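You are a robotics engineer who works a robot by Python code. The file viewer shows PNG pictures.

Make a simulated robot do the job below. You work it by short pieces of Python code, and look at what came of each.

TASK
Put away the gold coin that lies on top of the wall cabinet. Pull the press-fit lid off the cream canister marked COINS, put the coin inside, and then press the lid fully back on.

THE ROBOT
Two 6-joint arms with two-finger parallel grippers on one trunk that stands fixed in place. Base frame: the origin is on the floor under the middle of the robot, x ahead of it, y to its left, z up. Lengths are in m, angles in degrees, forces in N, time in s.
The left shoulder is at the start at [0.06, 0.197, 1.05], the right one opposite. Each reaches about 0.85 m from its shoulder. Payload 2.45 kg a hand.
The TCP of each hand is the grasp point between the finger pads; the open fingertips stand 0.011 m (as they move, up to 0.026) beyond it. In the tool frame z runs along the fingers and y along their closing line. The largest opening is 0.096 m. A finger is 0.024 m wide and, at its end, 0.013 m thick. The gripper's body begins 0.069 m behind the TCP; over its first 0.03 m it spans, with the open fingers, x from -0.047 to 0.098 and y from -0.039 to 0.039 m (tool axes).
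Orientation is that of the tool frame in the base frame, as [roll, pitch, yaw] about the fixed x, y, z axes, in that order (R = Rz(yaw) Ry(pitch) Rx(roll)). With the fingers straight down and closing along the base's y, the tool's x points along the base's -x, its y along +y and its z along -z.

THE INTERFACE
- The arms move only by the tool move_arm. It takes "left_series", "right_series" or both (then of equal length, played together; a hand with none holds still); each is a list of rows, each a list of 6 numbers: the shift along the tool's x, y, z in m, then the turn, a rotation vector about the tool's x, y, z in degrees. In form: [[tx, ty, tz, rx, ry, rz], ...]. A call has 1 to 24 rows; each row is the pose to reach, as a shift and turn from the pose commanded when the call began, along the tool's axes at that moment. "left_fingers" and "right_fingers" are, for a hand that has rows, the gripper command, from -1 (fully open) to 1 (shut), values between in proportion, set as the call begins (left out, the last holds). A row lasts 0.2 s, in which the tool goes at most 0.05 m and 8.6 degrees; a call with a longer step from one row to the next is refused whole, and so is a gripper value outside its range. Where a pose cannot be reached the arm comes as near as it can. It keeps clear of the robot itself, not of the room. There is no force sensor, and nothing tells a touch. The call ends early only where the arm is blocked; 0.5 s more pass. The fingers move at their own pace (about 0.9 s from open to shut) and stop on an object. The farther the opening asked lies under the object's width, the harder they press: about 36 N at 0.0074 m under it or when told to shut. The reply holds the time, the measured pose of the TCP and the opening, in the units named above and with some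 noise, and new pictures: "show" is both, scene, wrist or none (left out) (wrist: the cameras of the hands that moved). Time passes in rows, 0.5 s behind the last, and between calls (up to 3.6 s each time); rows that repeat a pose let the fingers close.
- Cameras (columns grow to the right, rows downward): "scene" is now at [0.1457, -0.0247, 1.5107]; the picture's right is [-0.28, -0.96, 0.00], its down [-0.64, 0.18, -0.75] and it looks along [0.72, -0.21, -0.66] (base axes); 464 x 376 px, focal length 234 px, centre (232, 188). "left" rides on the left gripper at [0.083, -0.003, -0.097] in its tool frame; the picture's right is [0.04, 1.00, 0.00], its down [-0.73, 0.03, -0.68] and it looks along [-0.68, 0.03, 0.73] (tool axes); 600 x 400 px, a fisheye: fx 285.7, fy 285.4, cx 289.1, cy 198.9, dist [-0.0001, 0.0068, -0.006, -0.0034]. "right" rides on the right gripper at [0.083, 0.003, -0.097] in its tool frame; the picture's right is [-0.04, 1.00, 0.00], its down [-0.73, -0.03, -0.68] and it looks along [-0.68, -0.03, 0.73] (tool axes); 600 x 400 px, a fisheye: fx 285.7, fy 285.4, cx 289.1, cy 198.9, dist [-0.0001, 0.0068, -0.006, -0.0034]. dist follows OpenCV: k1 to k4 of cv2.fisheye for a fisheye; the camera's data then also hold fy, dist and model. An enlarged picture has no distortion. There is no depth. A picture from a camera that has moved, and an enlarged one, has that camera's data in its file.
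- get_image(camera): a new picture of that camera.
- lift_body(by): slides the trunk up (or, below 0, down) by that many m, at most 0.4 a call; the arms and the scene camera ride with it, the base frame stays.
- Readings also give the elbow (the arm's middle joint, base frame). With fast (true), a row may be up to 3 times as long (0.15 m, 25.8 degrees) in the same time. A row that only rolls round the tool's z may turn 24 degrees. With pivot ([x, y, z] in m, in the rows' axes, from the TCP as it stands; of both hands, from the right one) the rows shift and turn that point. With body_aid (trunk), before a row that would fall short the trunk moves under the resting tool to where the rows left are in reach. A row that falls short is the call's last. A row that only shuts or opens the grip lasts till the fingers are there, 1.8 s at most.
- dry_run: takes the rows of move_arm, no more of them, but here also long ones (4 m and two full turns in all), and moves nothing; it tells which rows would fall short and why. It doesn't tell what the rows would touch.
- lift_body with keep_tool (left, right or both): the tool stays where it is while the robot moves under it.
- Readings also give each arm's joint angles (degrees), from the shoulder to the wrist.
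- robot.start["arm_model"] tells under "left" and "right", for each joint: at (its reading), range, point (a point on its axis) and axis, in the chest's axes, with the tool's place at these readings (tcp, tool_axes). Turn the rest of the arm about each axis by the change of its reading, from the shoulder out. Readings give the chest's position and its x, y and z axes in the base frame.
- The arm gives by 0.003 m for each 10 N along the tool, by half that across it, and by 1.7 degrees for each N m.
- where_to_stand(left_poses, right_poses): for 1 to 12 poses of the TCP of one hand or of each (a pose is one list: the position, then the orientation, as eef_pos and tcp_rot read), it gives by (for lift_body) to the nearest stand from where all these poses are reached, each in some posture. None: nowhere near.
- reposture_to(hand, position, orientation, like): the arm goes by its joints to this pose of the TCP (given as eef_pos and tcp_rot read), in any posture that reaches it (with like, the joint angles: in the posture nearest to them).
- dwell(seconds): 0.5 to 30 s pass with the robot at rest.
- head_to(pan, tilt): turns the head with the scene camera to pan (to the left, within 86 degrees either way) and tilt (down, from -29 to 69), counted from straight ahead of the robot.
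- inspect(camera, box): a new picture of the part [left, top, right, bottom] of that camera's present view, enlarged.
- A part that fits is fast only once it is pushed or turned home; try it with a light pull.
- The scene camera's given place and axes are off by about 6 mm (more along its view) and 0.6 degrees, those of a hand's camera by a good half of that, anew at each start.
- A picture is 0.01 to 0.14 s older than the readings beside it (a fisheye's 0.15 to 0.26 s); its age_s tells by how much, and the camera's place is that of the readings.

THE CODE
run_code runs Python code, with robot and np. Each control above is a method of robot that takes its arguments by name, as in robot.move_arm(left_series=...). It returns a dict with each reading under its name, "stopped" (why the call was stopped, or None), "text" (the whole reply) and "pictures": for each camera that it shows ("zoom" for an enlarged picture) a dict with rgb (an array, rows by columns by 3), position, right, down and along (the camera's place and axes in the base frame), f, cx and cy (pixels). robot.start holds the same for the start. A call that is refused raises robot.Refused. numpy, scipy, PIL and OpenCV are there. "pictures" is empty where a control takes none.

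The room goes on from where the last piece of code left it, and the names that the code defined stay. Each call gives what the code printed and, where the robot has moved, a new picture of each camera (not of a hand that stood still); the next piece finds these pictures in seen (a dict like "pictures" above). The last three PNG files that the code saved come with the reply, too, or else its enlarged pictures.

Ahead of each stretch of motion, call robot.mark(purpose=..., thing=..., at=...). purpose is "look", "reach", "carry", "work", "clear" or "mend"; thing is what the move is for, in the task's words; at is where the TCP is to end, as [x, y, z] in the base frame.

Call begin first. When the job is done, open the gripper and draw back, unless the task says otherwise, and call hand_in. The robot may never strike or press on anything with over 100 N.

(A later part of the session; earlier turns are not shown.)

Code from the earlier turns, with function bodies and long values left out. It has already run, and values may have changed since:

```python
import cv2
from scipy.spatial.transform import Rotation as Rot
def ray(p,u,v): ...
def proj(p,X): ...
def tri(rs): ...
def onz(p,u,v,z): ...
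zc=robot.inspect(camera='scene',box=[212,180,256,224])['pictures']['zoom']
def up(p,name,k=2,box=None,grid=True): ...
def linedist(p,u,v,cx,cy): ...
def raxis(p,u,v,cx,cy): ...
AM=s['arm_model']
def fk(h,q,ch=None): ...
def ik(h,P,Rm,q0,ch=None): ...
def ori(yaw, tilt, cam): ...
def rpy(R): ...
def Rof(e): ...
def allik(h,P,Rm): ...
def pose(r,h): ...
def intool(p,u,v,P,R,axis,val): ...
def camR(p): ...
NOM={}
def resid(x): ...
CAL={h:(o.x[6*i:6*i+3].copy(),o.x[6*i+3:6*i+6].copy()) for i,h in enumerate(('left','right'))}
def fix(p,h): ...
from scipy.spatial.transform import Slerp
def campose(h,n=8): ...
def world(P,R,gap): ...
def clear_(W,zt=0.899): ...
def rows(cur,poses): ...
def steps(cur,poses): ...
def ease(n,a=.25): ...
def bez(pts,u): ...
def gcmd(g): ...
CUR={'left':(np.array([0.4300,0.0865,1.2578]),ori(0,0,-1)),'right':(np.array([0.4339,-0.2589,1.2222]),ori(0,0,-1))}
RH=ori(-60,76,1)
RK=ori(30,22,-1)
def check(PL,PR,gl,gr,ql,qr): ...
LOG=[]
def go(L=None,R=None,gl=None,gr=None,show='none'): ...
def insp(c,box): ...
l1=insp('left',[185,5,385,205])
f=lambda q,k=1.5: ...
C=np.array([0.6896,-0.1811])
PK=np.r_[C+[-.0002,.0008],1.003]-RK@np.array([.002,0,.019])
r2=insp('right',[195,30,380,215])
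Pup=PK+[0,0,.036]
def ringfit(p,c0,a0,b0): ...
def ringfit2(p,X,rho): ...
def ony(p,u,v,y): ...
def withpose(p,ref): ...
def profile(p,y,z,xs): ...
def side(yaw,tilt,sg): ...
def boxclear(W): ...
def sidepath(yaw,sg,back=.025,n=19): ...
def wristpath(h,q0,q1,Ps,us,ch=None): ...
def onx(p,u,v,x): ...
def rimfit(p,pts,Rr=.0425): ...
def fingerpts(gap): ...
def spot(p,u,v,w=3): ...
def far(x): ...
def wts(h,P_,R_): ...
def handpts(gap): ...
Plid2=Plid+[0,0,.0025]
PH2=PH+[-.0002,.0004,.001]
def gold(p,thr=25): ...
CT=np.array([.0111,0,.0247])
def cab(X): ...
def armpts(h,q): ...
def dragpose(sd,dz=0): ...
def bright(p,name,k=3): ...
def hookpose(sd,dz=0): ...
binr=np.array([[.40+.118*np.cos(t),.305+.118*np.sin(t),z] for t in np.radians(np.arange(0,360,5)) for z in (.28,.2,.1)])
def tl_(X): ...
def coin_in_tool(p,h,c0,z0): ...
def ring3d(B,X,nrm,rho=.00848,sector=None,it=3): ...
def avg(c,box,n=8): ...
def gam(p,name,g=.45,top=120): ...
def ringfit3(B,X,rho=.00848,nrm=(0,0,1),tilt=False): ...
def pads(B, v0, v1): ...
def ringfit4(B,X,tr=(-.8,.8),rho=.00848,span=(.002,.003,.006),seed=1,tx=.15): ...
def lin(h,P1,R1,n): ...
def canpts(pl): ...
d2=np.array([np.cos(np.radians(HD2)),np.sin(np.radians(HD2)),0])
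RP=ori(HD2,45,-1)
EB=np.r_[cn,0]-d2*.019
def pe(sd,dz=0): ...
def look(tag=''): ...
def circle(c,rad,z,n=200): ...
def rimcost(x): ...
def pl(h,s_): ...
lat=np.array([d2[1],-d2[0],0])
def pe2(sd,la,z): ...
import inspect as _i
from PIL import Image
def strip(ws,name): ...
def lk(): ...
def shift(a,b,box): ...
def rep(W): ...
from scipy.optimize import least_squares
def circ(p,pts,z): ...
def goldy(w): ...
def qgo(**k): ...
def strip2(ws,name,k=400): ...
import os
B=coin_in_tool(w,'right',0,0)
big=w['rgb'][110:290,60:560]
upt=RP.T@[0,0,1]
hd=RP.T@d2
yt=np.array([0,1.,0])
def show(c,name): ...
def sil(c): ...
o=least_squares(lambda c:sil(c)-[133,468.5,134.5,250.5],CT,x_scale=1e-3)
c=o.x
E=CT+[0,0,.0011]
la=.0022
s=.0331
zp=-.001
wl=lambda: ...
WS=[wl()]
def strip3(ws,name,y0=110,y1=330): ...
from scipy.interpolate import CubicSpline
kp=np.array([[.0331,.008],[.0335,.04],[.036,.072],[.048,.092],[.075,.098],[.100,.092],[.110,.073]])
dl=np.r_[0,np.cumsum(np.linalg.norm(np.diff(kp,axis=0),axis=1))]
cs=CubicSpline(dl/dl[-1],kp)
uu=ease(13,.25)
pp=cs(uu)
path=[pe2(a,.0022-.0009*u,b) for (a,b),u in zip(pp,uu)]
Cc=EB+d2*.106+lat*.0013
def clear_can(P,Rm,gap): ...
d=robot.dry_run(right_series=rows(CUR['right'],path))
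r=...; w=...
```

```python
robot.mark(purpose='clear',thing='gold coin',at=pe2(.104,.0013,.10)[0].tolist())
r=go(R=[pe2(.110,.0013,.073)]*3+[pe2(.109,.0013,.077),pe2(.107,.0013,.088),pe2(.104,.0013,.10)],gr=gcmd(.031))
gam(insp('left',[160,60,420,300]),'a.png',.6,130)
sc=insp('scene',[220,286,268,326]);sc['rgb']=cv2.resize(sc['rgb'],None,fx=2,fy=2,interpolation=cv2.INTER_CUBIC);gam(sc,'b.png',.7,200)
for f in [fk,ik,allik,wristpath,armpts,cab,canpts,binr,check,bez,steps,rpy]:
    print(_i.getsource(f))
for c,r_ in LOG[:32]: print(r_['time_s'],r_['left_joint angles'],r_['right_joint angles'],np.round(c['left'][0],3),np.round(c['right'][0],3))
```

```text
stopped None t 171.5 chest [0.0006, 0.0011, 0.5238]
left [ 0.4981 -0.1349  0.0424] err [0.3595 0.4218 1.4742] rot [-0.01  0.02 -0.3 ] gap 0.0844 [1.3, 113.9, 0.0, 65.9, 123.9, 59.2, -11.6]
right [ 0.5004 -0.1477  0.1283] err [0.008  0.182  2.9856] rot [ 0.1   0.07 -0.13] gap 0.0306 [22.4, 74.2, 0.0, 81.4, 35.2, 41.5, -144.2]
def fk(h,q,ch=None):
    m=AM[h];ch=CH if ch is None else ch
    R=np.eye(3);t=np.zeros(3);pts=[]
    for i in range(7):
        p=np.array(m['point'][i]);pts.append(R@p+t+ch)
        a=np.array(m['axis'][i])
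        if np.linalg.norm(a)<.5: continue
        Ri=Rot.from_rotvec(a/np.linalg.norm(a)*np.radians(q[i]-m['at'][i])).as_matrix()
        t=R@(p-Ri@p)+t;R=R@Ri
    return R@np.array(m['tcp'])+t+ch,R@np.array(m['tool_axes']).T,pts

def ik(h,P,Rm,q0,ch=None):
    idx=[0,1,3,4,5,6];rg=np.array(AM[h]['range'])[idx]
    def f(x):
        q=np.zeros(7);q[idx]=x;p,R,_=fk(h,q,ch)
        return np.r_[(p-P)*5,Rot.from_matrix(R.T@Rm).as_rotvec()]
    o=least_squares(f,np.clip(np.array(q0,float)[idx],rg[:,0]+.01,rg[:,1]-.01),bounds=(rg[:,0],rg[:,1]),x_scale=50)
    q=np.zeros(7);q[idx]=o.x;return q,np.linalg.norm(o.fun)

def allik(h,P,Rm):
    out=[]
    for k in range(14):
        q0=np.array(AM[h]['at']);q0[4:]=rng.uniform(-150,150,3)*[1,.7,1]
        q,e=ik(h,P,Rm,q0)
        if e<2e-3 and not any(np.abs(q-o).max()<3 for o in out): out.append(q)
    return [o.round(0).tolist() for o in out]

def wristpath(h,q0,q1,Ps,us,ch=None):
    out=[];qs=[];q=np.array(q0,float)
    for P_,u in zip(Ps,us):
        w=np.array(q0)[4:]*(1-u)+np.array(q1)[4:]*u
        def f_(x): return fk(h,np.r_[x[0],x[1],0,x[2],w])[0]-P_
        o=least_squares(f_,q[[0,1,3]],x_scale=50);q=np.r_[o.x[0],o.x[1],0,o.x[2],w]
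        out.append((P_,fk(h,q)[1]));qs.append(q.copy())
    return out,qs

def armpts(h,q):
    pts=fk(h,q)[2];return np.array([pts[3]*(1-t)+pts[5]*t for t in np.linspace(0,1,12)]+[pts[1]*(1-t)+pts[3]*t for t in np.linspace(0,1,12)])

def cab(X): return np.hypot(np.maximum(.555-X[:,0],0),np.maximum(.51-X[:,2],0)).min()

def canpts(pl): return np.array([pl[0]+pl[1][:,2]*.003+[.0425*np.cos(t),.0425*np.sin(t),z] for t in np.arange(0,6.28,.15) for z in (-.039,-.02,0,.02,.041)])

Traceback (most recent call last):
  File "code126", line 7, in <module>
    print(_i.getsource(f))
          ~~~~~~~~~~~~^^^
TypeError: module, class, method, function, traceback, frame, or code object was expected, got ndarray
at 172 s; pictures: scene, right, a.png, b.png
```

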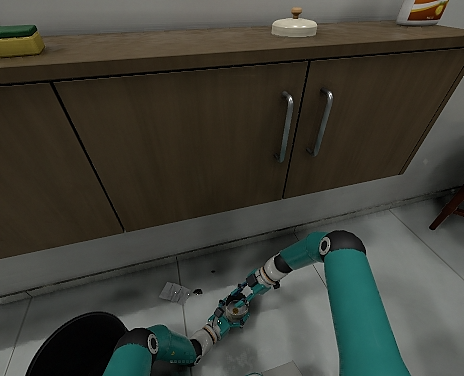

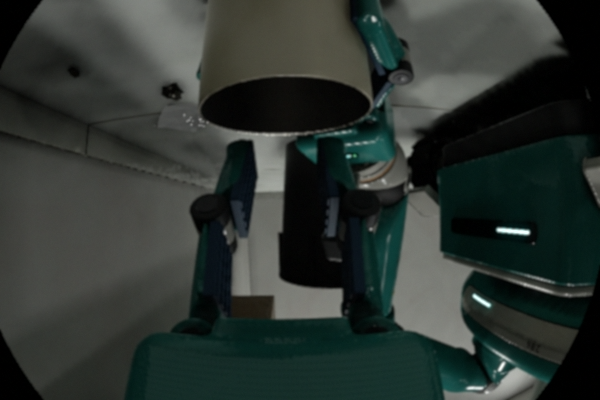

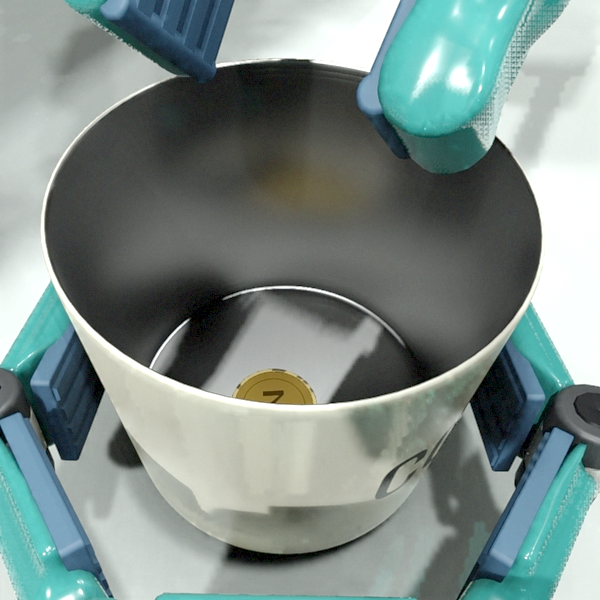

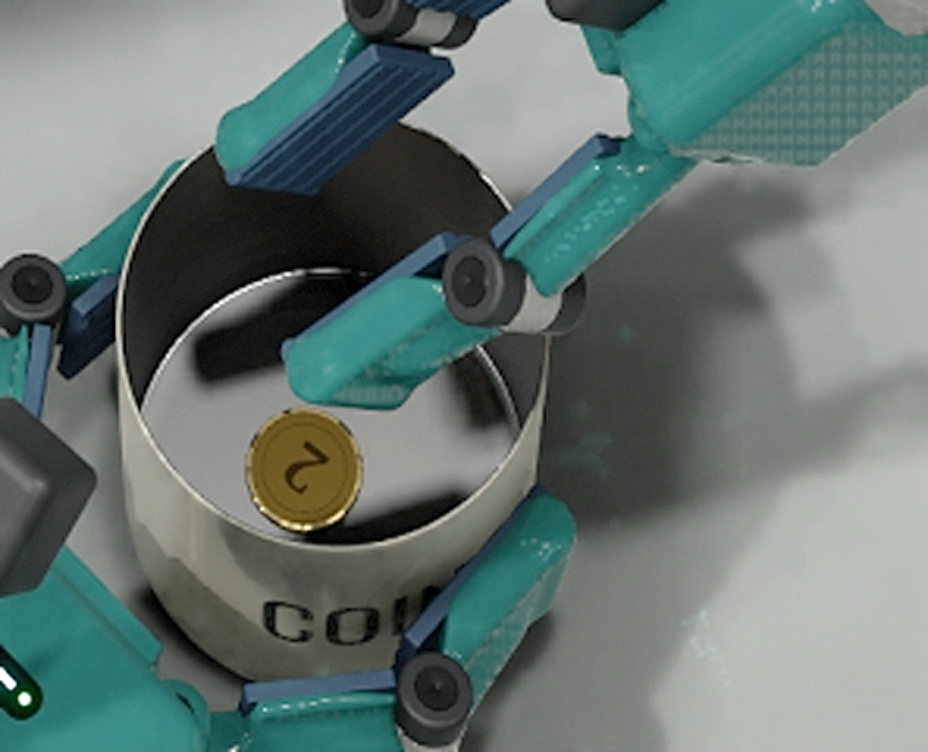

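```python
print(binr.shape,binr.mean(0))
for c,r_ in LOG:
    if r_['time_s']<125: print(r_['time_s'],r_['left_joint angles'],r_['right_joint angles'],np.round(c['left'][0],3),np.round(c['right'][0],3),r_['chest position'][2])
print(AM['right']['range'],AM['left']['range'])
print(PH2,Plid2,PK,Pup,C)
```

```text
(216, 3) [0.4    0.305  0.1933]
5.6 [-12.5, 58.6, 0.0, 88.2, 112.7, 39.1, 24.5] [-4.0, 42.0, 0.0, 56.7, -10.8, 63.1, -26.2] [ 0.647 -0.114  0.958] [ 0.669 -0.196  1.058] 1.0482
7.5 [-17.1, 71.2, 0.0, 67.8, 107.6, 33.8, 35.4] [-3.8, 46.4, 0.0, 56.1, -11.2, 59.4, -25.5] [ 0.688 -0.179  0.937] [ 0.685 -0.183  1.021] 1.0482
8.5 [-17.1, 71.2, 0.0, 67.6, 107.3, 33.7, 35.7] [-3.8, 46.7, 0.0, 55.5, -11.1, 59.8, -25.6] [ 0.688 -0.179  0.937] [ 0.685 -0.183  1.021] 1.0482
10.6 [-17.1, 71.2, 0.0, 67.6, 107.3, 33.7, 35.7] [-5.2, 46.4, 0.0, 49.3, -10.9, 66.3, -25.5] [ 0.688 -0.179  0.937] [ 0.685 -0.183  1.057] 1.0482
12.7 [-12.2, 56.6, 0.0, 89.3, 111.2, 38.9, 26.1] [5.8, 42.6, 0.0, 47.9, -6.8, 69.8, -38.0] [ 0.647 -0.107  0.97 ] [ 0.668 -0.295  1.062] 1.0488
17.0 [-31.8, 66.8, 0.0, 43.4, -16.9, 80.9, 36.2] [5.8, 42.6, 0.0, 47.9, -6.9, 69.8, -38.0] [ 0.573 -0.09   0.965] [ 0.668 -0.295  1.062] 1.0488
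18.7 [-30.7, 68.3, 0.0, 48.5, -18.0, 74.5, 37.3] [5.8, 42.6, 0.0, 47.9, -6.9, 69.8, -38.0] [ 0.573 -0.089  0.922] [ 0.668 -0.295  1.062] 1.0485
19.4 [-30.6, 68.5, 0.0, 48.1, -17.9, 74.7, 37.2] [5.8, 42.6, 0.0, 48.0, -6.9, 69.7, -38.0] [ 0.574 -0.089  0.918] [ 0.668 -0.295  1.062] 1.0489
19.9 [-30.6, 68.2, 0.0, 48.5, -17.9, 74.6, 37.2] [5.8, 42.6, 0.0, 47.9, -6.9, 69.8, -38.0] [ 0.574 -0.089  0.923] [ 0.668 -0.295  1.062] 1.0487
25.1 [-30.6, 68.2, 0.0, 48.0, -17.9, 74.9, 37.1] [5.8, 42.6, 0.0, 47.9, -6.9, 69.8, -38.0] [ 0.574 -0.089  0.923] [ 0.668 -0.295  1.062] 1.0489
26.4 [-31.0, 66.5, 0.0, 51.7, -18.0, 73.1, 38.1] [5.8, 42.6, 0.0, 47.9, -6.9, 69.8, -38.0] [ 0.566 -0.089  0.925] [ 0.668 -0.295  1.062] 1.0489
27.5 [-31.4, 65.8, 0.0, 51.0, -17.7, 74.7, 37.9] [5.8, 42.6, 0.0, 47.9, -6.9, 69.8, -38.0] [ 0.566 -0.089  0.938] [ 0.668 -0.295  1.062] 1.0489
32.1 [-27.8, 70.1, 0.0, 126.4, 7.0, -98.8, 73.3] [5.8, 42.6, 0.0, 47.9, -6.9, 69.8, -38.0] [ 0.515 -0.079  0.9  ] [ 0.668 -0.295  1.062] 1.0489
33.5 [-27.4, 70.4, 0.0, 122.0, 6.6, -94.7, 72.7] [5.8, 42.6, 0.0, 47.9, -6.9, 69.8, -38.0] [ 0.534 -0.088  0.899] [ 0.668 -0.295  1.062] 1.0489
34.2 [-27.4, 70.5, 0.0, 121.9, 6.5, -95.0, 72.6] [5.8, 42.6, 0.0, 47.9, -6.9, 69.8, -38.0] [ 0.534 -0.088  0.899] [ 0.668 -0.295  1.062] 1.0489
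39.5 [-29.7, 65.9, 0.0, 51.7, -11.1, 31.7, -10.0] [5.8, 42.6, 0.0, 47.9, -6.9, 69.8, -38.0] [ 0.684 -0.176  0.985] [ 0.668 -0.295  1.062] 1.0489
42.4 [-30.6, 51.3, 0.0, 68.6, -12.8, 29.7, -7.6] [10.7, 45.2, 0.0, 62.5, -5.9, 52.2, -41.3] [ 0.644 -0.14   1.045] [ 0.668 -0.305  0.953] 1.0489
47.9 [-12.2, 58.8, 0.0, 87.7, 112.0, 39.4, 25.1] [8.9, 9.5, 0.0, 118.7, -30.3, 36.8, 15.4] [ 0.649 -0.112  0.959] [ 0.45 -0.31  0.98] 1.0489
49.9 [-17.0, 71.3, 0.0, 67.4, 107.2, 34.0, 35.8] [8.9, 9.5, 0.0, 118.7, -30.3, 36.8, 15.4] [ 0.688 -0.178  0.938] [ 0.45 -0.31  0.98] 1.0489
51.4 [-17.0, 71.3, 0.0, 67.4, 107.2, 34.0, 35.9] [8.9, 9.5, 0.0, 118.7, -30.3, 36.8, 15.4] [ 0.688 -0.178  0.938] [ 0.45 -0.31  0.98] 1.0489
55.1 [-12.9, 41.8, 0.0, 130.4, 121.8, 53.0, -0.4] [8.9, 9.5, 0.0, 118.7, -30.3, 36.8, 15.4] [ 0.45 -0.09  0.97] [ 0.45 -0.31  0.98] 1.0489
67.9 [-12.8, 41.8, 0.0, 130.5, 121.8, 53.0, -0.4] [19.9, 94.9, 0.0, 47.3, 19.3, -14.8, -40.5] [ 0.45  -0.09   0.445] [ 0.718 -0.301  0.053] 0.5238
70.4 [-12.8, 41.8, 0.0, 130.5, 121.8, 53.0, -0.4] [20.7, 97.2, 0.0, 47.0, 22.6, -14.2, -43.9] [ 0.45  -0.09   0.445] [ 0.698 -0.295  0.025] 0.5238
72.9 [-12.8, 41.8, 0.0, 130.5, 121.8, 53.0, -0.4] [20.7, 96.3, 0.0, 49.1, 21.2, -15.1, -42.5] [ 0.45  -0.09   0.445] [ 0.69  -0.294  0.022] 0.5238
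76.5 [-12.8, 41.8, 0.0, 130.5, 121.8, 53.0, -0.4] [21.2, 79.7, 0.0, 93.4, 32.3, -24.7, -48.7] [ 0.45  -0.09   0.445] [ 0.512 -0.26   0.024] 0.5238
80.4 [-12.8, 41.8, 0.0, 130.5, 121.8, 53.0, -0.4] [19.8, 90.1, 0.0, 59.2, 52.3, -12.4, -71.7] [ 0.45  -0.09   0.445] [ 0.653 -0.286  0.025] 0.5238
84.7 [-12.8, 41.8, 0.0, 130.5, 121.8, 53.0, -0.4] [21.4, 79.9, 0.0, 91.2, 32.1, -23.6, -49.5] [ 0.45  -0.09   0.445] [ 0.526 -0.264  0.025] 0.5238
88.7 [-2.7, 103.4, 0.0, 84.8, 128.6, 63.5, -18.3] [18.6, 80.6, 0.0, 76.9, 128.4, -24.5, -141.9] [ 0.474 -0.143  0.099] [ 0.513 -0.262  0.032] 0.5238
89.8 [-2.7, 103.5, 0.0, 84.7, 128.6, 63.5, -18.3] [19.1, 81.6, 0.0, 76.3, 127.5, -24.1, -141.4] [ 0.474 -0.143  0.099] [ 0.51  -0.262  0.02 ] 0.524
90.6 [-2.7, 103.4, 0.0, 84.7, 128.6, 63.5, -18.3] [18.9, 81.6, 0.0, 76.2, 127.5, -24.5, -141.2] [ 0.474 -0.143  0.099] [ 0.51  -0.262  0.02 ] 0.5238
93.9 [-2.7, 103.4, 0.0, 84.8, 128.6, 63.5, -18.3] [18.9, 80.4, 0.0, 77.9, 126.5, -23.9, -140.1] [ 0.474 -0.143  0.099] [ 0.51  -0.262  0.031] 0.5238
95.2 [-2.7, 103.4, 0.0, 84.8, 128.6, 63.5, -18.3] [18.8, 80.3, 0.0, 77.8, 127.0, -24.1, -140.6] [ 0.474 -0.143  0.099] [ 0.51  -0.262  0.031] 0.5238
97.2 [-2.7, 103.5, 0.0, 84.7, 128.6, 63.5, -18.3] [19.1, 81.6, 0.0, 76.4, 127.5, -24.1, -141.3] [ 0.474 -0.143  0.099] [ 0.51  -0.262  0.021] 0.524
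97.6 [-2.7, 103.5, 0.0, 84.7, 128.6, 63.5, -18.3] [19.1, 81.7, 0.0, 76.2, 127.7, -24.2, -141.6] [ 0.474 -0.143  0.099] [ 0.51  -0.262  0.018] 0.524
98.6 [-2.7, 103.4, 0.0, 84.7, 128.6, 63.5, -18.3] [19.0, 81.5, 0.0, 76.1, 128.1, -24.4, -142.0] [ 0.474 -0.143  0.099] [ 0.51  -0.262  0.018] 0.5238
100.2 [-2.7, 103.4, 0.0, 84.8, 128.6, 63.5, -18.3] [18.8, 80.6, 0.0, 77.2, 128.1, -24.4, -141.7] [ 0.474 -0.143  0.099] [ 0.51  -0.262  0.03 ] 0.5238
100.7 [-2.7, 103.4, 0.0, 84.8, 128.6, 63.5, -18.3] [18.8, 80.5, 0.0, 77.8, 126.5, -23.9, -140.1] [ 0.474 -0.143  0.099] [ 0.51  -0.262  0.03 ] 0.5238
102.0 [-2.7, 103.5, 0.0, 84.7, 128.6, 63.5, -18.3] [18.9, 81.6, 0.0, 76.2, 126.9, -24.3, -140.6] [ 0.474 -0.143  0.099] [ 0.511 -0.262  0.02 ] 0.524
104.8 [-2.7, 103.3, 0.0, 84.8, 128.6, 63.5, -18.3] [18.9, 80.6, 0.0, 77.5, 126.8, -23.9, -140.5] [ 0.474 -0.143  0.099] [ 0.511 -0.263  0.03 ] 0.5237
105.9 [-2.7, 103.4, 0.0, 84.8, 128.6, 63.5, -18.3] [18.9, 80.7, 0.0, 77.3, 127.2, -24.1, -140.9] [ 0.474 -0.143  0.099] [ 0.511 -0.263  0.03 ] 0.5238
107.1 [-2.7, 103.4, 0.0, 84.7, 128.6, 63.5, -18.3] [19.2, 81.6, 0.0, 75.9, 128.2, -24.2, -142.3] [ 0.474 -0.143  0.099] [ 0.511 -0.264  0.022] 0.5239
108.8 [-2.7, 103.4, 0.0, 84.7, 128.6, 63.5, -18.3] [19.4, 81.4, 0.0, 76.3, 127.9, -24.0, -142.1] [ 0.474 -0.143  0.099] [ 0.511 -0.265  0.022] 0.524
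112.0 [-2.7, 103.4, 0.0, 84.8, 128.6, 63.5, -18.3] [18.0, 81.8, 0.0, 76.1, 128.0, -24.4, -140.7] [ 0.474 -0.143  0.099] [ 0.513 -0.253  0.026] 0.5237
112.8 [-2.7, 103.4, 0.0, 84.8, 128.6, 63.5, -18.3] [18.1, 81.1, 0.0, 76.9, 128.2, -24.3, -141.0] [ 0.474 -0.143  0.099] [ 0.513 -0.255  0.03 ] 0.5237
113.8 [-2.7, 103.4, 0.0, 84.8, 128.6, 63.5, -18.3] [18.1, 81.2, 0.0, 76.6, 128.8, -24.5, -141.6] [ 0.474 -0.143  0.099] [ 0.513 -0.255  0.03 ] 0.5238
114.3 [-2.7, 103.4, 0.0, 84.8, 128.6, 63.5, -18.3] [18.4, 81.4, 0.0, 75.8, 129.5, -24.7, -142.7] [ 0.474 -0.143  0.099] [ 0.514 -0.257  0.028] 0.5238
116.3 [-2.7, 103.5, 0.0, 84.7, 128.6, 63.5, -18.3] [18.4, 82.2, 0.0, 74.9, 129.7, -24.9, -142.9] [ 0.474 -0.143  0.099] [ 0.514 -0.257  0.02 ] 0.5238
117.8 [-2.7, 103.4, 0.0, 84.8, 128.6, 63.5, -18.3] [18.2, 80.9, 0.0, 76.5, 129.4, -24.7, -142.3] [ 0.474 -0.143  0.099] [ 0.514 -0.257  0.032] 0.5238
123.4 [-0.8, 114.8, 0.0, 67.5, 124.3, 60.0, -13.2] [20.6, 81.4, 0.0, 71.6, -45.0, 26.9, -91.4] [ 0.474 -0.154  0.039] [ 0.525 -0.284  0.031] 0.5238
[[-129.0, 129.0], [-84.0, 118.0], [0.0, 0.0], [2.0, 147.0], [-164.0, 164.0], [-115.0, 115.0], [-172.0, 172.0]] [[-129.0, 129.0], [-84.0, 118.0], [0.0, 0.0], [2.0, 147.0], [-164.0, 164.0], [-115.0, 115.0], [-172.0, 172.0]]
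[ 0.6879 -0.1785  0.9382] [ 0.668  -0.305   0.9552] [ 0.6848 -0.1829  1.0214] [ 0.6848 -0.1829  1.0574] [ 0.6896 -0.1811]
at 172 s; pictures: none, as the robot has not moved
```

```python
from scipy.spatial.distance import cdist
def slerp(R0,R1,u): return Slerp([0,1],Rot.from_matrix([R0,R1]))(u).as_matrix()
PRp=np.array([.45,-.32,.47]);PLp=np.array([.45,-.09,.445]);RLp=ori(-68,76,1)
N=20
P0,R0=CUR['right'];uR=np.r_[ease(17,.25),[1]*3]
Rp=[(bez([P0,P0+[-.005,-.07,.07],[.45,-.31,.30],PRp],u),slerp(R0,RK,u)) for u in uR]
P0,R0=CUR['left'];uL=np.r_[[0]*2,ease(18,.3)]
Lp=[(bez([P0,P0+[0,0,.08],[.45,-.09,.30],PLp],u),slerp(R0,RLp,u)) for u in uL]
print(steps(CUR['right'],Rp),steps(CUR['left'],Lp))
def sim(Lp,Rp,gl=.0844,gr=.042,ch=None,can=True):
    r=LOG[-1][1];ql=np.array(r['left_joint angles'],float);qr=np.array(r['right_joint angles'],float)
    for a,b in zip(Lp,Rp):
        ql,e1=ik('left',a[0],a[1],ql);qr,e2=ik('right',b[0],b[1],qr)
        A=world(*a,gl);A=np.r_[A,canpts(a)] if can else A;Bp=world(*b,gr)
        al,ar=armpts('left',ql),armpts('right',qr)
        print(ql.round(0),qr.round(0),'err %.3f %.3f'%(e1,e2),'hh %.3f'%cdist(A,Bp).min(),'bin %.3f'%cdist(al,binr).min(),'maxx %.3f %.3f arm %.3f %.3f'%(A[:,0].max(),Bp[:,0].max(),al[:,0].max(),ar[:,0].max()),'cab %.3f %.3f'%(cab(np.r_[A,Bp]),cab(np.r_[al,ar])))
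sim(Lp,Rp)
print(robot.dry_run(left_series=rows(CUR['left'],Lp),right_series=rows(CUR['right'],Rp))['text'][:600])
```

```text
(np.float64(0.03570634078602997), np.float64(5.149224152891087)) (np.float64(0.037019117203883664), np.float64(0.712609970674498))
[  1. 114.   0.  65. 124.  59. -12.] [  23.   74.    0.   81.   35.   41. -144.] err 0.000 0.000 hh 0.022 bin 0.072 maxx 0.553 0.555 arm 0.387 0.504 cab 0.170 0.154
[  1. 114.   0.  65. 124.  59. -12.] [  23.   73.    0.   83.   36.   40. -144.] err 0.000 0.000 hh 0.027 bin 0.072 maxx 0.553 0.550 arm 0.387 0.500 cab 0.163 0.153
[  1. 114.   0.  66. 124.  59. -12.] [  24.   70.    0.   87.   37.   38. -143.] err 0.000 0.000 hh 0.034 bin 0.072 maxx 0.553 0.546 arm 0.387 0.493 cab 0.152 0.151
[  1. 113.   0.  67. 124.  59. -12.] [  24.   66.    0.   91.   39.   35. -142.] err 0.000 0.000 hh 0.043 bin 0.072 maxx 0.553 0.539 arm 0.388 0.482 cab 0.137 0.150
[  1. 111.   0.  70. 125.  60. -13.] [  25.   61.    0.   96.   40.   32. -140.] err 0.000 0.000 hh 0.055 bin 0.073 maxx 0.553 0.534 arm 0.388 0.469 cab 0.121 0.150
[  0. 108.   0.  75. 126.  61. -14.] [  26.   56.    0.  101.   42.   30. -138.] err 0.000 0.000 hh 0.068 bin 0.076 maxx 0.551 0.527 arm 0.389 0.455 cab 0.107 0.151
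[ -1. 104.   0.  81. 127.  62. -16.] [  27.   51.    0.  106.   42.   27. -135.] err 0.000 0.000 hh 0.079 bin 0.079 maxx 0.549 0.522 arm 0.388 0.442 cab 0.097 0.151
[ -1.  99.   0.  88. 128.  63. -17.] [  27.   45.    0.  110.   41.   26. -130.] err 0.000 0.000 hh 0.087 bin 0.084 maxx 0.545 0.516 arm 0.387 0.429 cab 0.093 0.149
[ -2.  94.   0.  95. 128.  64. -19.] [  28.   40.    0.  113.   39.   24. -123.] err 0.000 0.000 hh 0.093 bin 0.088 maxx 0.541 0.511 arm 0.391 0.417 cab 0.098 0.147
[ -3.  88.   0. 102. 129.  64. -20.] [  27.   34.    0.  116.   35.   23. -114.] err 0.000 0.000 hh 0.102 bin 0.093 maxx 0.536 0.505 arm 0.395 0.406 cab 0.099 0.150
[ -4.  83.   0. 108. 129.  65. -20.] [  27.   28.    0.  118.   28.   23. -103.] err 0.000 0.000 hh 0.113 bin 0.099 maxx 0.530 0.500 arm 0.396 0.397 cab 0.092 0.158
[ -5.  76.   0. 114. 130.  65. -20.] [ 26.  22.   0. 119.  20.  24. -90.] err 0.000 0.000 hh 0.124 bin 0.106 maxx 0.525 0.495 arm 0.392 0.389 cab 0.085 0.163
[ -7.  70.   0. 120. 130.  64. -19.] [ 24.  16.   0. 120.  11.  27. -75.] err 0.000 0.000 hh 0.135 bin 0.116 maxx 0.519 0.490 arm 0.385 0.383 cab 0.080 0.170
[ -8.  64.   0. 124. 130.  63. -17.] [ 22.  12.   0. 119.   5.  30. -63.] err 0.000 0.000 hh 0.141 bin 0.135 maxx 0.515 0.487 arm 0.373 0.380 cab 0.079 0.175
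[-10.  57.   0. 128. 129.  61. -14.] [ 20.   9.   0. 118.  -0.  33. -55.] err 0.000 0.000 hh 0.143 bin 0.161 maxx 0.511 0.486 arm 0.368 0.378 cab 0.081 0.177
[-11.  52.   0. 130. 128.  59. -10.] [ 18.   8.   0. 117.  -3.  35. -50.] err 0.000 0.000 hh 0.144 bin 0.186 maxx 0.509 0.485 arm 0.368 0.378 cab 0.079 0.177
[-12.  47.   0. 131. 127.  57.  -7.] [ 18.   7.   0. 117.  -3.  35. -49.] err 0.000 0.000 hh 0.145 bin 0.206 maxx 0.507 0.485 arm 0.368 0.378 cab 0.079 0.177
[-13.  44.   0. 131. 126.  55.  -5.] [ 18.   7.   0. 117.  -3.  35. -49.] err 0.000 0.000 hh 0.145 bin 0.221 maxx 0.507 0.485 arm 0.369 0.378 cab 0.072 0.177
[-13.  43.   0. 131. 126.  54.  -3.] [ 18.   7.   0. 117.  -3.  35. -49.] err 0.000 0.000 hh 0.146 bin 0.230 maxx 0.507 0.485 arm 0.369 0.378 cab 0.067 0.177
[-13.  42.   0. 131. 125.  54.  -3.] [ 18.   7.   0. 117.  -3.  35. -49.] err 0.000 0.000 hh 0.145 bin 0.233 maxx 0.507 0.485 arm 0.369 0.378 cab 0.066 0.177
every row is in reach
at 172 s; pictures: scene
```

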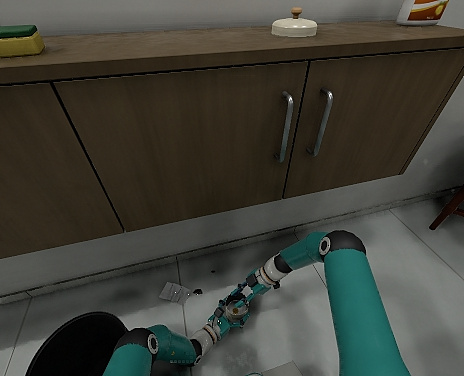

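```python
robot.mark(purpose='carry',thing='canister marked COINS',at=PLp.tolist())
r=go(L=Lp,R=Rp,gr=gcmd(.042))
```

```text
stopped None t 175.8 chest [0.0005, 0.0011, 0.5238]
left [ 0.4518 -0.0895  0.4456] err [1.8 0.5 0.6] rot [-0.06  0.16  0.02] gap 0.0844 [-13.4, 41.7, 0.0, 131.4, 125.0, 53.5, -1.9]
right [ 0.4511 -0.3206  0.47  ] err [ 1.1 -0.6  0. ] rot [ 0.1  -0.17 -0.2 ] gap 0.042 [17.9, 7.1, 0.0, 116.4, -3.3, 35.7, -48.8]
at 176 s; pictures: scene, right, left
```

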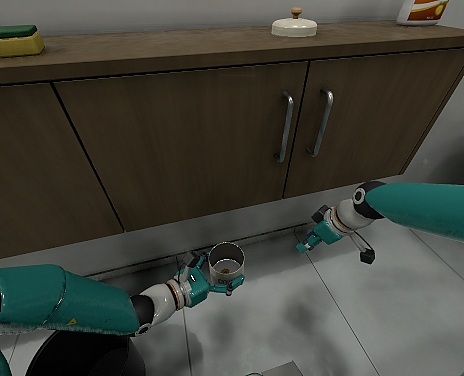

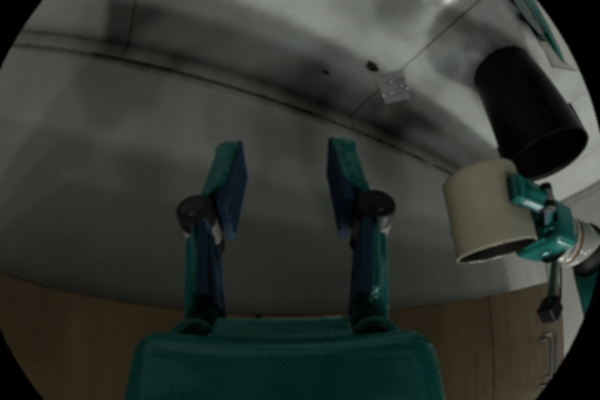

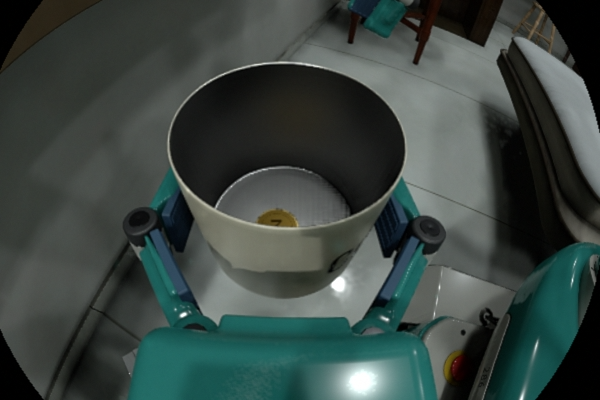

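```python
robot.mark(purpose='carry',thing='canister marked COINS',at=(PLp+[0,0,.525]).tolist())
r=robot.lift_body(by=.4);print(r['stopped'],r['chest position'])
if not r['stopped']:
    r=robot.lift_body(by=.125);print(r['stopped'],r['chest position'],r['time_s'])
dz=r['chest position'][2]-.5238;print(dz)
for h in ('left','right'):
    CUR[h]=(CUR[h][0]+[0,0,dz],CUR[h][1]);P,Rm=pose(r,h);print(h,P,(P-CUR[h][0])*1000,r[h+'_joint angles'])
CH=np.array([.0005,.0005,r['chest position'][2]]);LOG.append((dict(CUR),r))
```

```text
None [0.0018, -0.0006, 0.9239]
None [0.0002, 0.0006, 1.0477] 183.3
0.5239
left [ 0.4507 -0.0895  0.9708] [0.7 0.5 1.9] [-13.4, 41.7, 0.0, 131.4, 125.0, 53.5, -1.9]
right [ 0.4518 -0.3219  0.9957] [ 1.8 -1.9  1.8] [17.9, 7.1, 0.0, 116.4, -3.3, 35.7, -48.8]
at 183 s; pictures: scene, right, left
```

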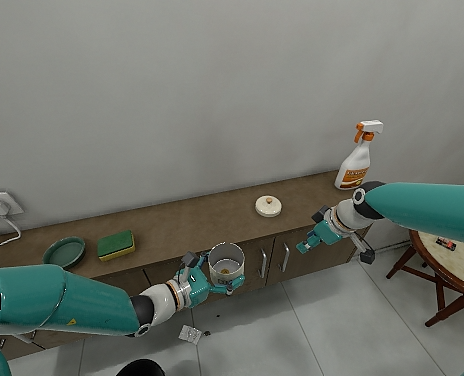

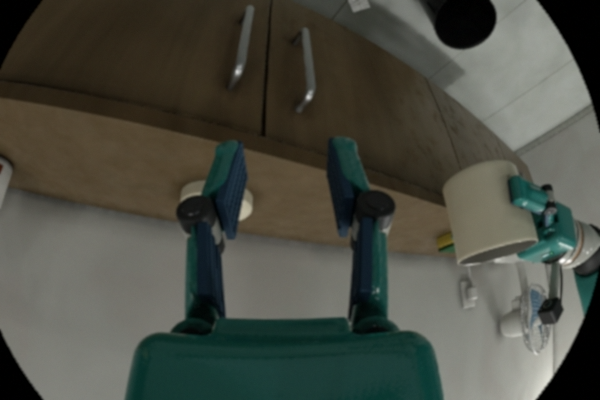

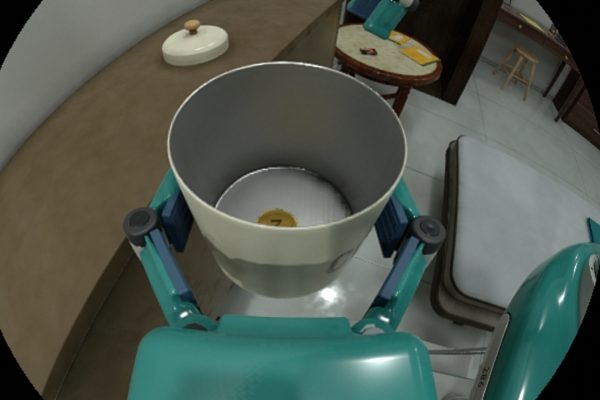

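```python
for n in ('grip','l1','l2','r2','zc','r1','l3'):
    v=globals().get(n)
    if isinstance(v,dict):
        print(n,[k for k in v.keys()][:12], v['rgb'].shape if 'rgb' in v else '', np.round(v['position'],3) if 'position' in v else '', v.get('f'))
print(sorted(os.listdir('pics'))[:80])
now=robot.get_image(camera='left')['pictures']['left']
ims=[now['rgb']]+[globals()[n]['rgb'] for n in ('l1','l2','r2') if isinstance(globals().get(n),dict) and 'rgb' in globals()[n]]
ims=[cv2.resize(np.asarray(i,np.uint8),(600,int(600*i.shape[0]/i.shape[1]))) for i in ims]
H=max(i.shape[0] for i in ims);ims=[np.pad(i,((0,H-i.shape[0]),(0,0),(0,0))) for i in ims]
while len(ims)<4: ims.append(ims[0]*0)
Image.fromarray(np.concatenate([np.concatenate(ims[:2],1),np.concatenate(ims[2:4],1)],0)).save('a.png')
```

```text
grip ['scene', 'right', 'left']   None
l1 ['position', 'right', 'down', 'along', 'f', 'cx', 'cy', 'age_s', 'rgb'] (600, 600, 3) [ 0.613 -0.049  1.064] 683.8
l2 ['position', 'right', 'down', 'along', 'f', 'cx', 'cy', 'age_s', 'rgb'] (600, 600, 3) [ 0.654 -0.113  1.041] 457.4
r2 ['position', 'right', 'down', 'along', 'f', 'cx', 'cy', 'age_s', 'rgb'] (600, 600, 3) [ 0.586 -0.238  1.081] 782.2
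zc ['position', 'right', 'down', 'along', 'f', 'cx', 'cy', 'age_s', 'rgb'] (376, 464, 3) [ 0.146 -0.025  1.511] 1999.7
r1 ['position', 'right', 'down', 'along', 'f', 'cx', 'cy', 'age_s', 'rgb'] (600, 600, 3) [ 0.57  -0.251  1.117] 818.9
l3 ['position', 'right', 'down', 'along', 'f', 'cx', 'cy', 'age_s', 'rgb'] (600, 600, 3) [ 0.654 -0.113  1.041] 436.9
['000_left.json', '000_left.png', '000_right.json', '000_right.png', '000_scene.json', '000_scene.png', '001_left.json', '001_left.png', '001_right.json', '001_right.png', '001_scene.json', '001_scene.png', '002_zoom.json', '002_zoom.png', '003_zoom.json', '003_zoom.png', '004_zoom.json', '004_zoom.png', '005_zoom.json', '005_zoom.png', '006_zoom.json', '006_zoom.png', '007_zoom.json', '007_zoom.png', '008_zoom.json', '008_zoom.png', '009_zoom.json', '009_zoom.png', '010_zoom.json', '010_zoom.png', '011_zoom.json', '011_zoom.png', '012_zoom.json', '012_zoom.png', '013_zoom.json', '013_zoom.png', '014_zoom.json', '014_zoom.png', '015_left.json', '015_left.png', '016_left.json', '016_left.png', '017_left.json', '017_left.png', '018_left.json', '018_left.png', '019_left.json', '019_left.png', '020_right.json', '020_right.png', '021_right.json', '021_right.png', '022_right.json', '022_right.png', '023_right.json', '023_right.png', '025_left.json', '025_left.png', '025_right.json', '025_right.png', '025_scene.json', '025_scene.png', '027_left.json', '027_left.png', '027_right.json', '027_right.png', '027_scene.json', '027_scene.png', '028_zoom.json', '028_zoom.png', '029_zoom.json', '029_zoom.png', '031_left.json', '031_left.png', '031_right.json', '031_right.png', '031_scene.json', '031_scene.png', '033_zoom.json', '033_zoom.png']
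at 183 s; pictures: a.png
```

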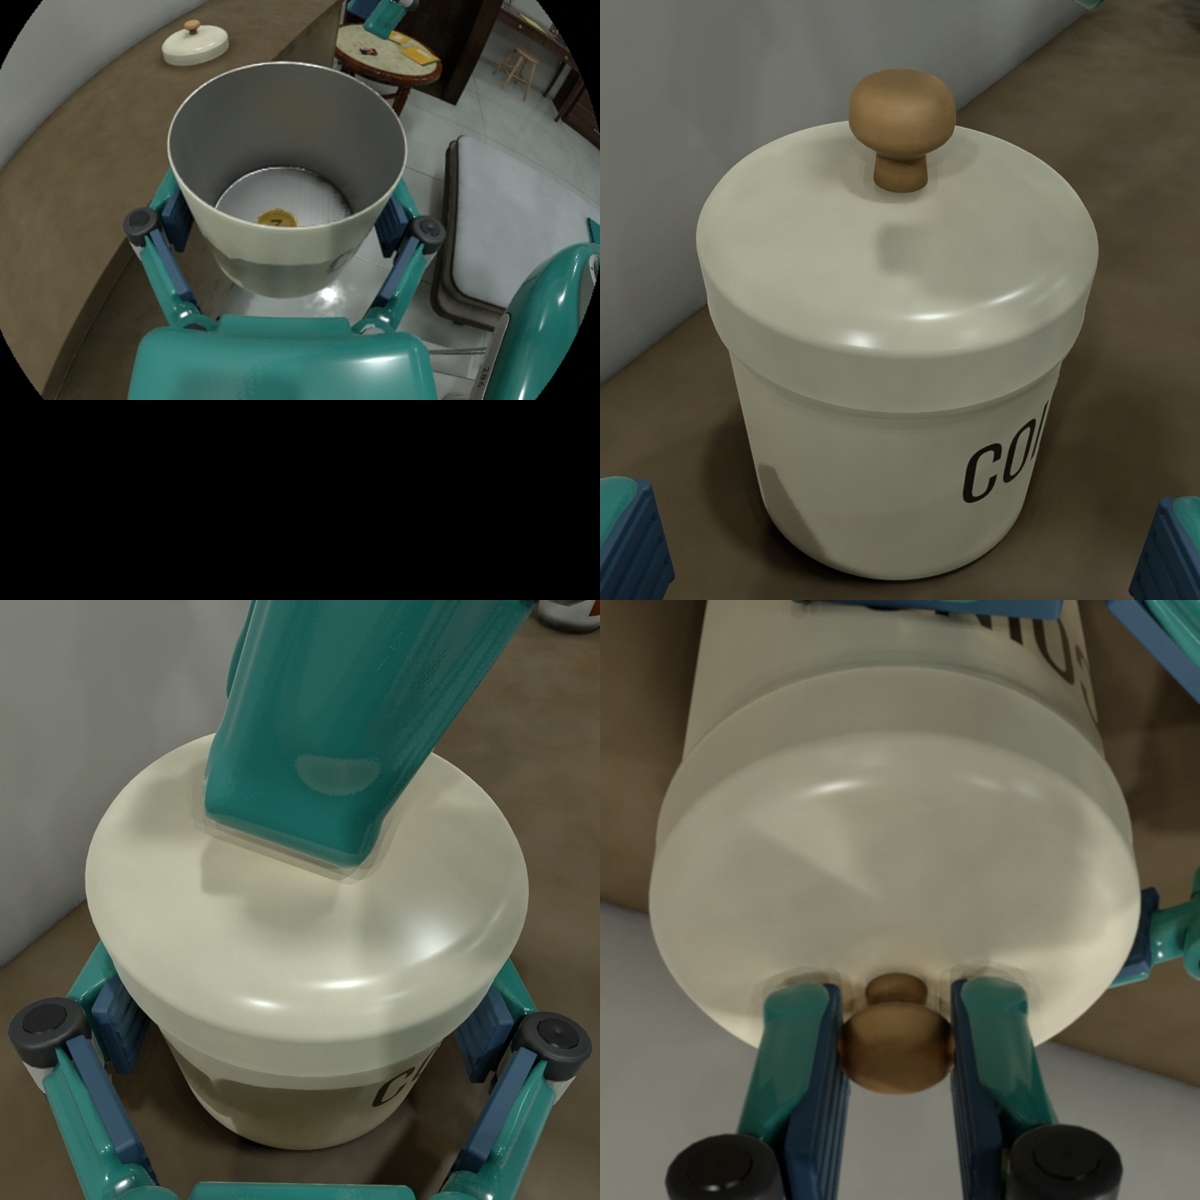

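```python
import json,glob
cand=[]
for f in sorted(glob.glob('pics/*_left.json')):
    j=json.load(open(f))
    if np.linalg.norm(np.array(j['position'])-[.654,-.113,1.041])<.006: cand.append(f)
print(cand)
ref=np.array(Image.open(cand[-1].replace('.json','.png')).convert('RGB'))
a=ref[40:320,140:440];b=now['rgb'][40:320,140:440]
ov=np.stack([a.mean(2),b.mean(2),b.mean(2)],2).astype(np.uint8)
Image.fromarray(cv2.resize(np.concatenate([a,ov],1),None,fx=2.4,fy=2.4,interpolation=cv2.INTER_CUBIC)).save('a.png')
zl=insp('left',[150,5,240,80]);zs=insp('scene',[250,190,286,222])
Image.fromarray(np.concatenate([zl['rgb'],np.pad(zs['rgb'],((0,224),(0,0),(0,0)))],1)).save('b.png')
```

```text
['pics/031_left.json', 'pics/035_left.json', 'pics/039_left.json', 'pics/041_left.json', 'pics/176_left.json']
at 183 s; pictures: a.png, b.png
```

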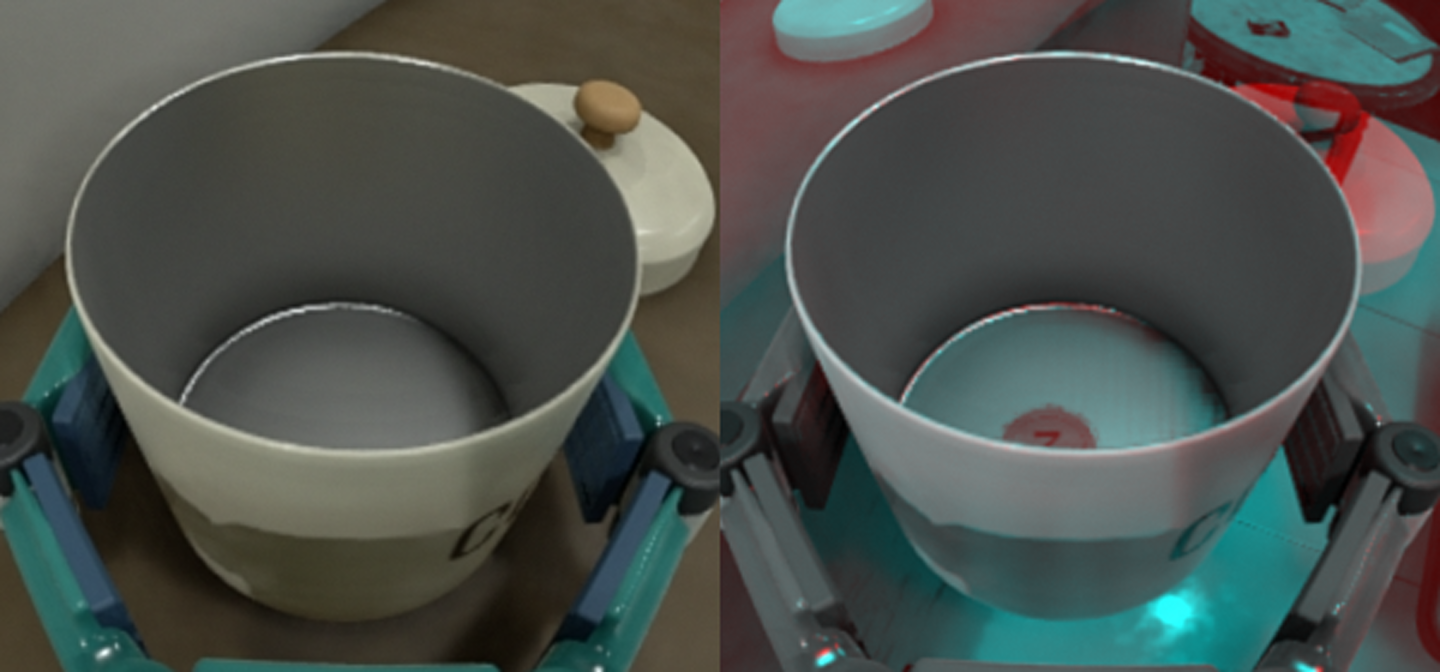

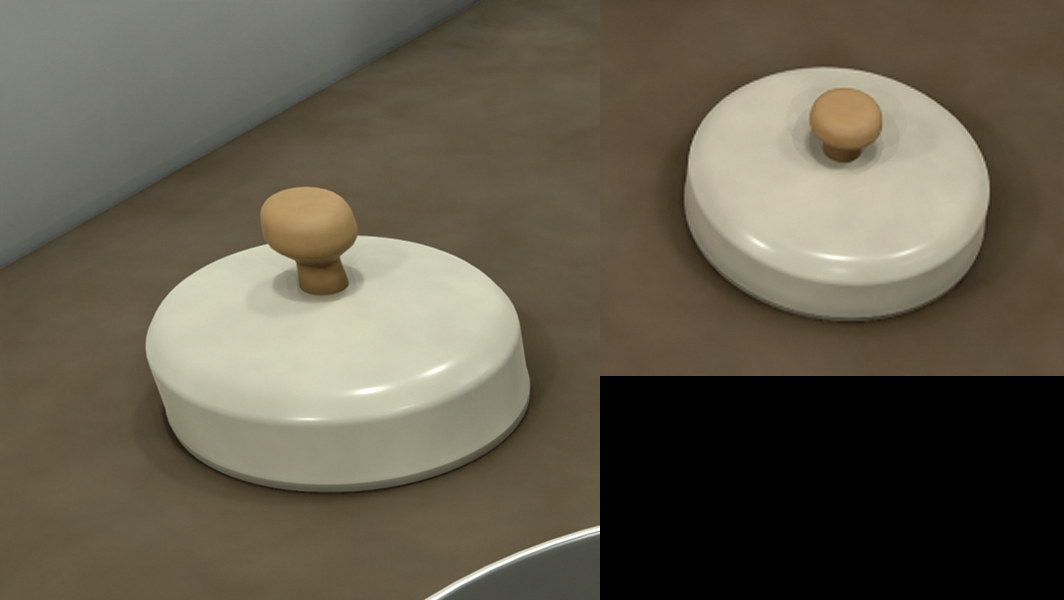

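```python
print('knob left cam',onz(fix(zl,'left'),308,224,.9355),'scene',onz(zs,246,119,.9355),'expected',Plid2+[.0048,.0018,-.0174])
print('ref knob scene',onz(zc,232,188,1.004))
Image.fromarray(zc['rgb']).save('b.png')
N=16
P0,R0=CUR['left'];uL=np.r_[ease(15,.33),1]
PH3=PH2-[0,0,.0003]
Lp=[(bez([P0,[.58,-.12,.985],PH2+[0,0,.05],PH3],u),slerp(R0,RH,min(1,u*1.2))) for u in uL]
P0,R0=CUR['right'];uR=np.r_[0,ease(15,.33)]
Rp=[(bez([P0,[.58,-.33,1.01],Plid2-RK[:,2]*.075,Plid2],u),RK) for u in uR]
print(steps(CUR['left'],Lp),steps(CUR['right'],Rp))
sim(Lp,Rp)
for a,b in zip(Lp,Rp): print(a[0].round(3),'can bottom above top %.3f'%(a[0][2]-PH2[2]),b[0].round(3),'min z',world(*b,.042)[:,2].min().round(3))
print(robot.dry_run(left_series=rows(CUR['left'],Lp),right_series=rows(CUR['right'],Rp))['text'][:600])
```

```text
knob left cam [ 0.6811 -0.316   0.9355] scene [ 0.6721 -0.3135  0.9355] expected [ 0.6728 -0.3032  0.9378]
ref knob scene [ 0.6322 -0.1727  1.004 ]
(np.float64(0.034566211291413865), np.float64(0.9551758793969999)) (np.float64(0.028367757016494886), np.float64(6.446302433604189e-15))
[-13.  42.   0. 131. 125.  53.  -2.] [ 18.   7.   0. 117.  -3.  35. -49.] err 0.000 0.000 hh 0.145 bin 0.747 maxx 0.511 0.485 arm 0.373 0.378 cab 0.044 0.177
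[-14.  43.   0. 128. 125.  52.  -0.] [ 18.   8.   0. 116.  -4.  36. -49.] err 0.000 0.000 hh 0.142 bin 0.749 maxx 0.522 0.489 arm 0.384 0.382 cab 0.033 0.171
[-14.  44.   0. 124. 123.  51.   3.] [ 17.  10.   0. 113.  -4.  37. -48.] err 0.000 0.000 hh 0.139 bin 0.752 maxx 0.542 0.500 arm 0.401 0.393 cab 0.013 0.154
[-14.  46.   0. 118. 122.  48.   7.] [ 16.  12.   0. 109.  -4.  38. -47.] err 0.000 0.000 hh 0.133 bin 0.755 maxx 0.567 0.518 arm 0.425 0.412 cab 0.000 0.130
[-15.  48.   0. 111. 120.  45.  12.] [ 15.  15.   0. 104.  -4.  40. -46.] err 0.000 0.000 hh 0.126 bin 0.760 maxx 0.599 0.542 arm 0.454 0.436 cab 0.000 0.101
[-16.  51.   0. 103. 117.  43.  17.] [ 14.  20.   0.  97.  -5.  43. -45.] err 0.000 0.000 hh 0.116 bin 0.765 maxx 0.631 0.570 arm 0.483 0.464 cab 0.000 0.072
[-16.  55.   0.  95. 115.  40.  22.] [ 13.  24.   0.  90.  -5.  46. -44.] err 0.000 0.000 hh 0.106 bin 0.769 maxx 0.661 0.598 arm 0.509 0.492 cab 0.000 0.046
[-17.  58.   0.  88. 112.  38.  27.] [ 13.  28.   0.  83.  -5.  49. -43.] err 0.000 0.000 hh 0.093 bin 0.771 maxx 0.686 0.622 arm 0.532 0.516 cab 0.000 0.023
[-17.  62.   0.  81. 110.  36.  31.] [ 12.  32.   0.  77.  -5.  51. -43.] err 0.000 0.000 hh 0.081 bin 0.772 maxx 0.708 0.643 arm 0.550 0.537 cab 0.000 0.005
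[-17.  65.   0.  75. 109.  35.  34.] [ 11.  35.   0.  72.  -5.  53. -42.] err 0.000 0.000 hh 0.070 bin 0.770 maxx 0.725 0.661 arm 0.564 0.555 cab 0.000 0.000
[-18.  68.   0.  71. 108.  34.  35.] [ 11.  38.   0.  68.  -6.  54. -42.] err 0.000 0.000 hh 0.060 bin 0.765 maxx 0.735 0.676 arm 0.572 0.570 cab 0.000 0.000
[-17.  70.   0.  69. 107.  34.  36.] [ 11.  41.   0.  65.  -6.  54. -42.] err 0.000 0.000 hh 0.055 bin 0.759 maxx 0.741 0.688 arm 0.578 0.581 cab 0.000 0.000
[-17.  71.   0.  67. 107.  34.  36.] [ 11.  43.   0.  64.  -6.  53. -42.] err 0.000 0.000 hh 0.051 bin 0.753 maxx 0.743 0.695 arm 0.580 0.589 cab 0.000 0.000
[-17.  72.   0.  67. 107.  34.  36.] [ 11.  44.   0.  63.  -6.  53. -41.] err 0.000 0.000 hh 0.047 bin 0.749 maxx 0.743 0.700 arm 0.580 0.593 cab 0.000 0.000
[-17.  72.   0.  67. 107.  34.  36.] [ 11.  45.   0.  62.  -6.  52. -41.] err 0.000 0.000 hh 0.045 bin 0.748 maxx 0.743 0.702 arm 0.580 0.595 cab 0.000 0.000
[-17.  72.   0.  67. 107.  34.  36.] [ 11.  45.   0.  62.  -6.  52. -41.] err 0.000 0.000 hh 0.044 bin 0.748 maxx 0.743 0.703 arm 0.580 0.596 cab 0.000 0.000
[ 0.454 -0.091  0.969] can bottom above top 0.031 [ 0.45  -0.32   0.994] min z 0.967
[ 0.466 -0.094  0.971] can bottom above top 0.033 [ 0.454 -0.32   0.994] min z 0.967
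[ 0.485 -0.099  0.973] can bottom above top 0.035 [ 0.465 -0.321  0.996] min z 0.968
[ 0.511 -0.106  0.975] can bottom above top 0.037 [ 0.484 -0.322  0.998] min z 0.971
[ 0.542 -0.117  0.978] can bottom above top 0.040 [ 0.508 -0.323  1.001] min z 0.974
[ 0.575 -0.128  0.979] can bottom above top 0.041 [ 0.536 -0.324  1.004] min z 0.977
[ 0.604 -0.14   0.979] can bottom above top 0.041 [ 0.563 -0.324  1.007] min z 0.979
[ 0.63  -0.151  0.977] can bottom above top 0.039 [ 0.588 -0.322  1.007] min z 0.98
[ 0.652 -0.161  0.973] can bottom above top 0.035 [ 0.609 -0.32   1.005] min z 0.978
[ 0.669 -0.169  0.966] can bottom above top 0.028 [ 0.627 -0.318  1.001] min z 0.973
[ 0.68  -0.174  0.958] can bottom above top 0.020 [ 0.642 -0.315  0.993] min z 0.966
[ 0.685 -0.177  0.95 ] can bottom above top 0.012 [ 0.653 -0.311  0.983] min z 0.955
[ 0.687 -0.178  0.944] can bottom above top 0.006 [ 0.66  -0.309  0.972] min z 0.945
[ 0.688 -0.178  0.939] can bottom above top 0.001 [ 0.665 -0.307  0.963] min z 0.936
[ 0.688 -0.178  0.938] can bottom above top -0.000 [ 0.667 -0.305  0.957] min z 0.93
[ 0.688 -0.178  0.938] can bottom above top -0.000 [ 0.668 -0.305  0.955] min z 0.928
every row is in reach
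at 183 s; pictures: scene, b.png
```

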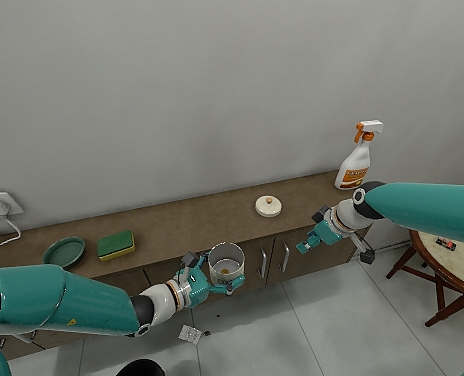

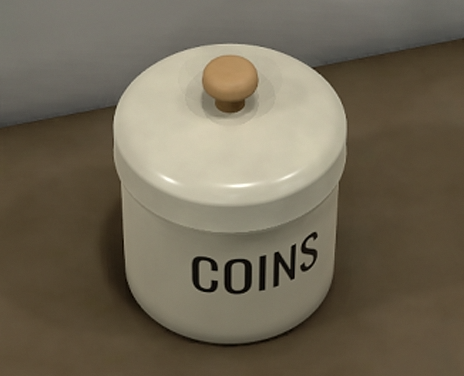

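```python
j=json.load(open('pics/176_left.json'));j={k:(np.array(v) if isinstance(v,list) else v) for k,v in j.items()}
bias=onz(zc,230,77,1.004)-np.r_[C,1.004];print('scene bias',bias)
print('scene corrected',onz(zs,246,119,.9375)-bias)
def tri_(rs):
    A=sum(np.eye(3)-np.outer(d,d) for o,d in rs);b=sum((np.eye(3)-np.outer(d,d))@o for o,d in rs);X=np.linalg.solve(A,b)
    return X,[round(float(np.linalg.norm(np.cross(X-o,d)))*1000,1) for o,d in rs]
o_,d_=ray(zs,246,119)
print(tri_([ray(fix(j,'left'),140+608/2.4,40+107/2.4),ray(fix(zl,'left'),308,224),(o_-bias,d_)]))
print('ref knob',tri_([ray(fix(l1,'left'),302,112),ray(fix(r2,'right'),297,448)]))
```

```text
scene bias [ 0.0001 -0.0079  0.    ]
scene corrected [ 0.6701 -0.3045  0.9375]
(array([ 0.6718, -0.3048,  0.9381]), [1.6, 2.5, 1.6])
ref knob (array([ 0.6896, -0.1812,  1.0036]), [0.1, 0.1])
at 183 s; pictures: none, as the robot has not moved
```

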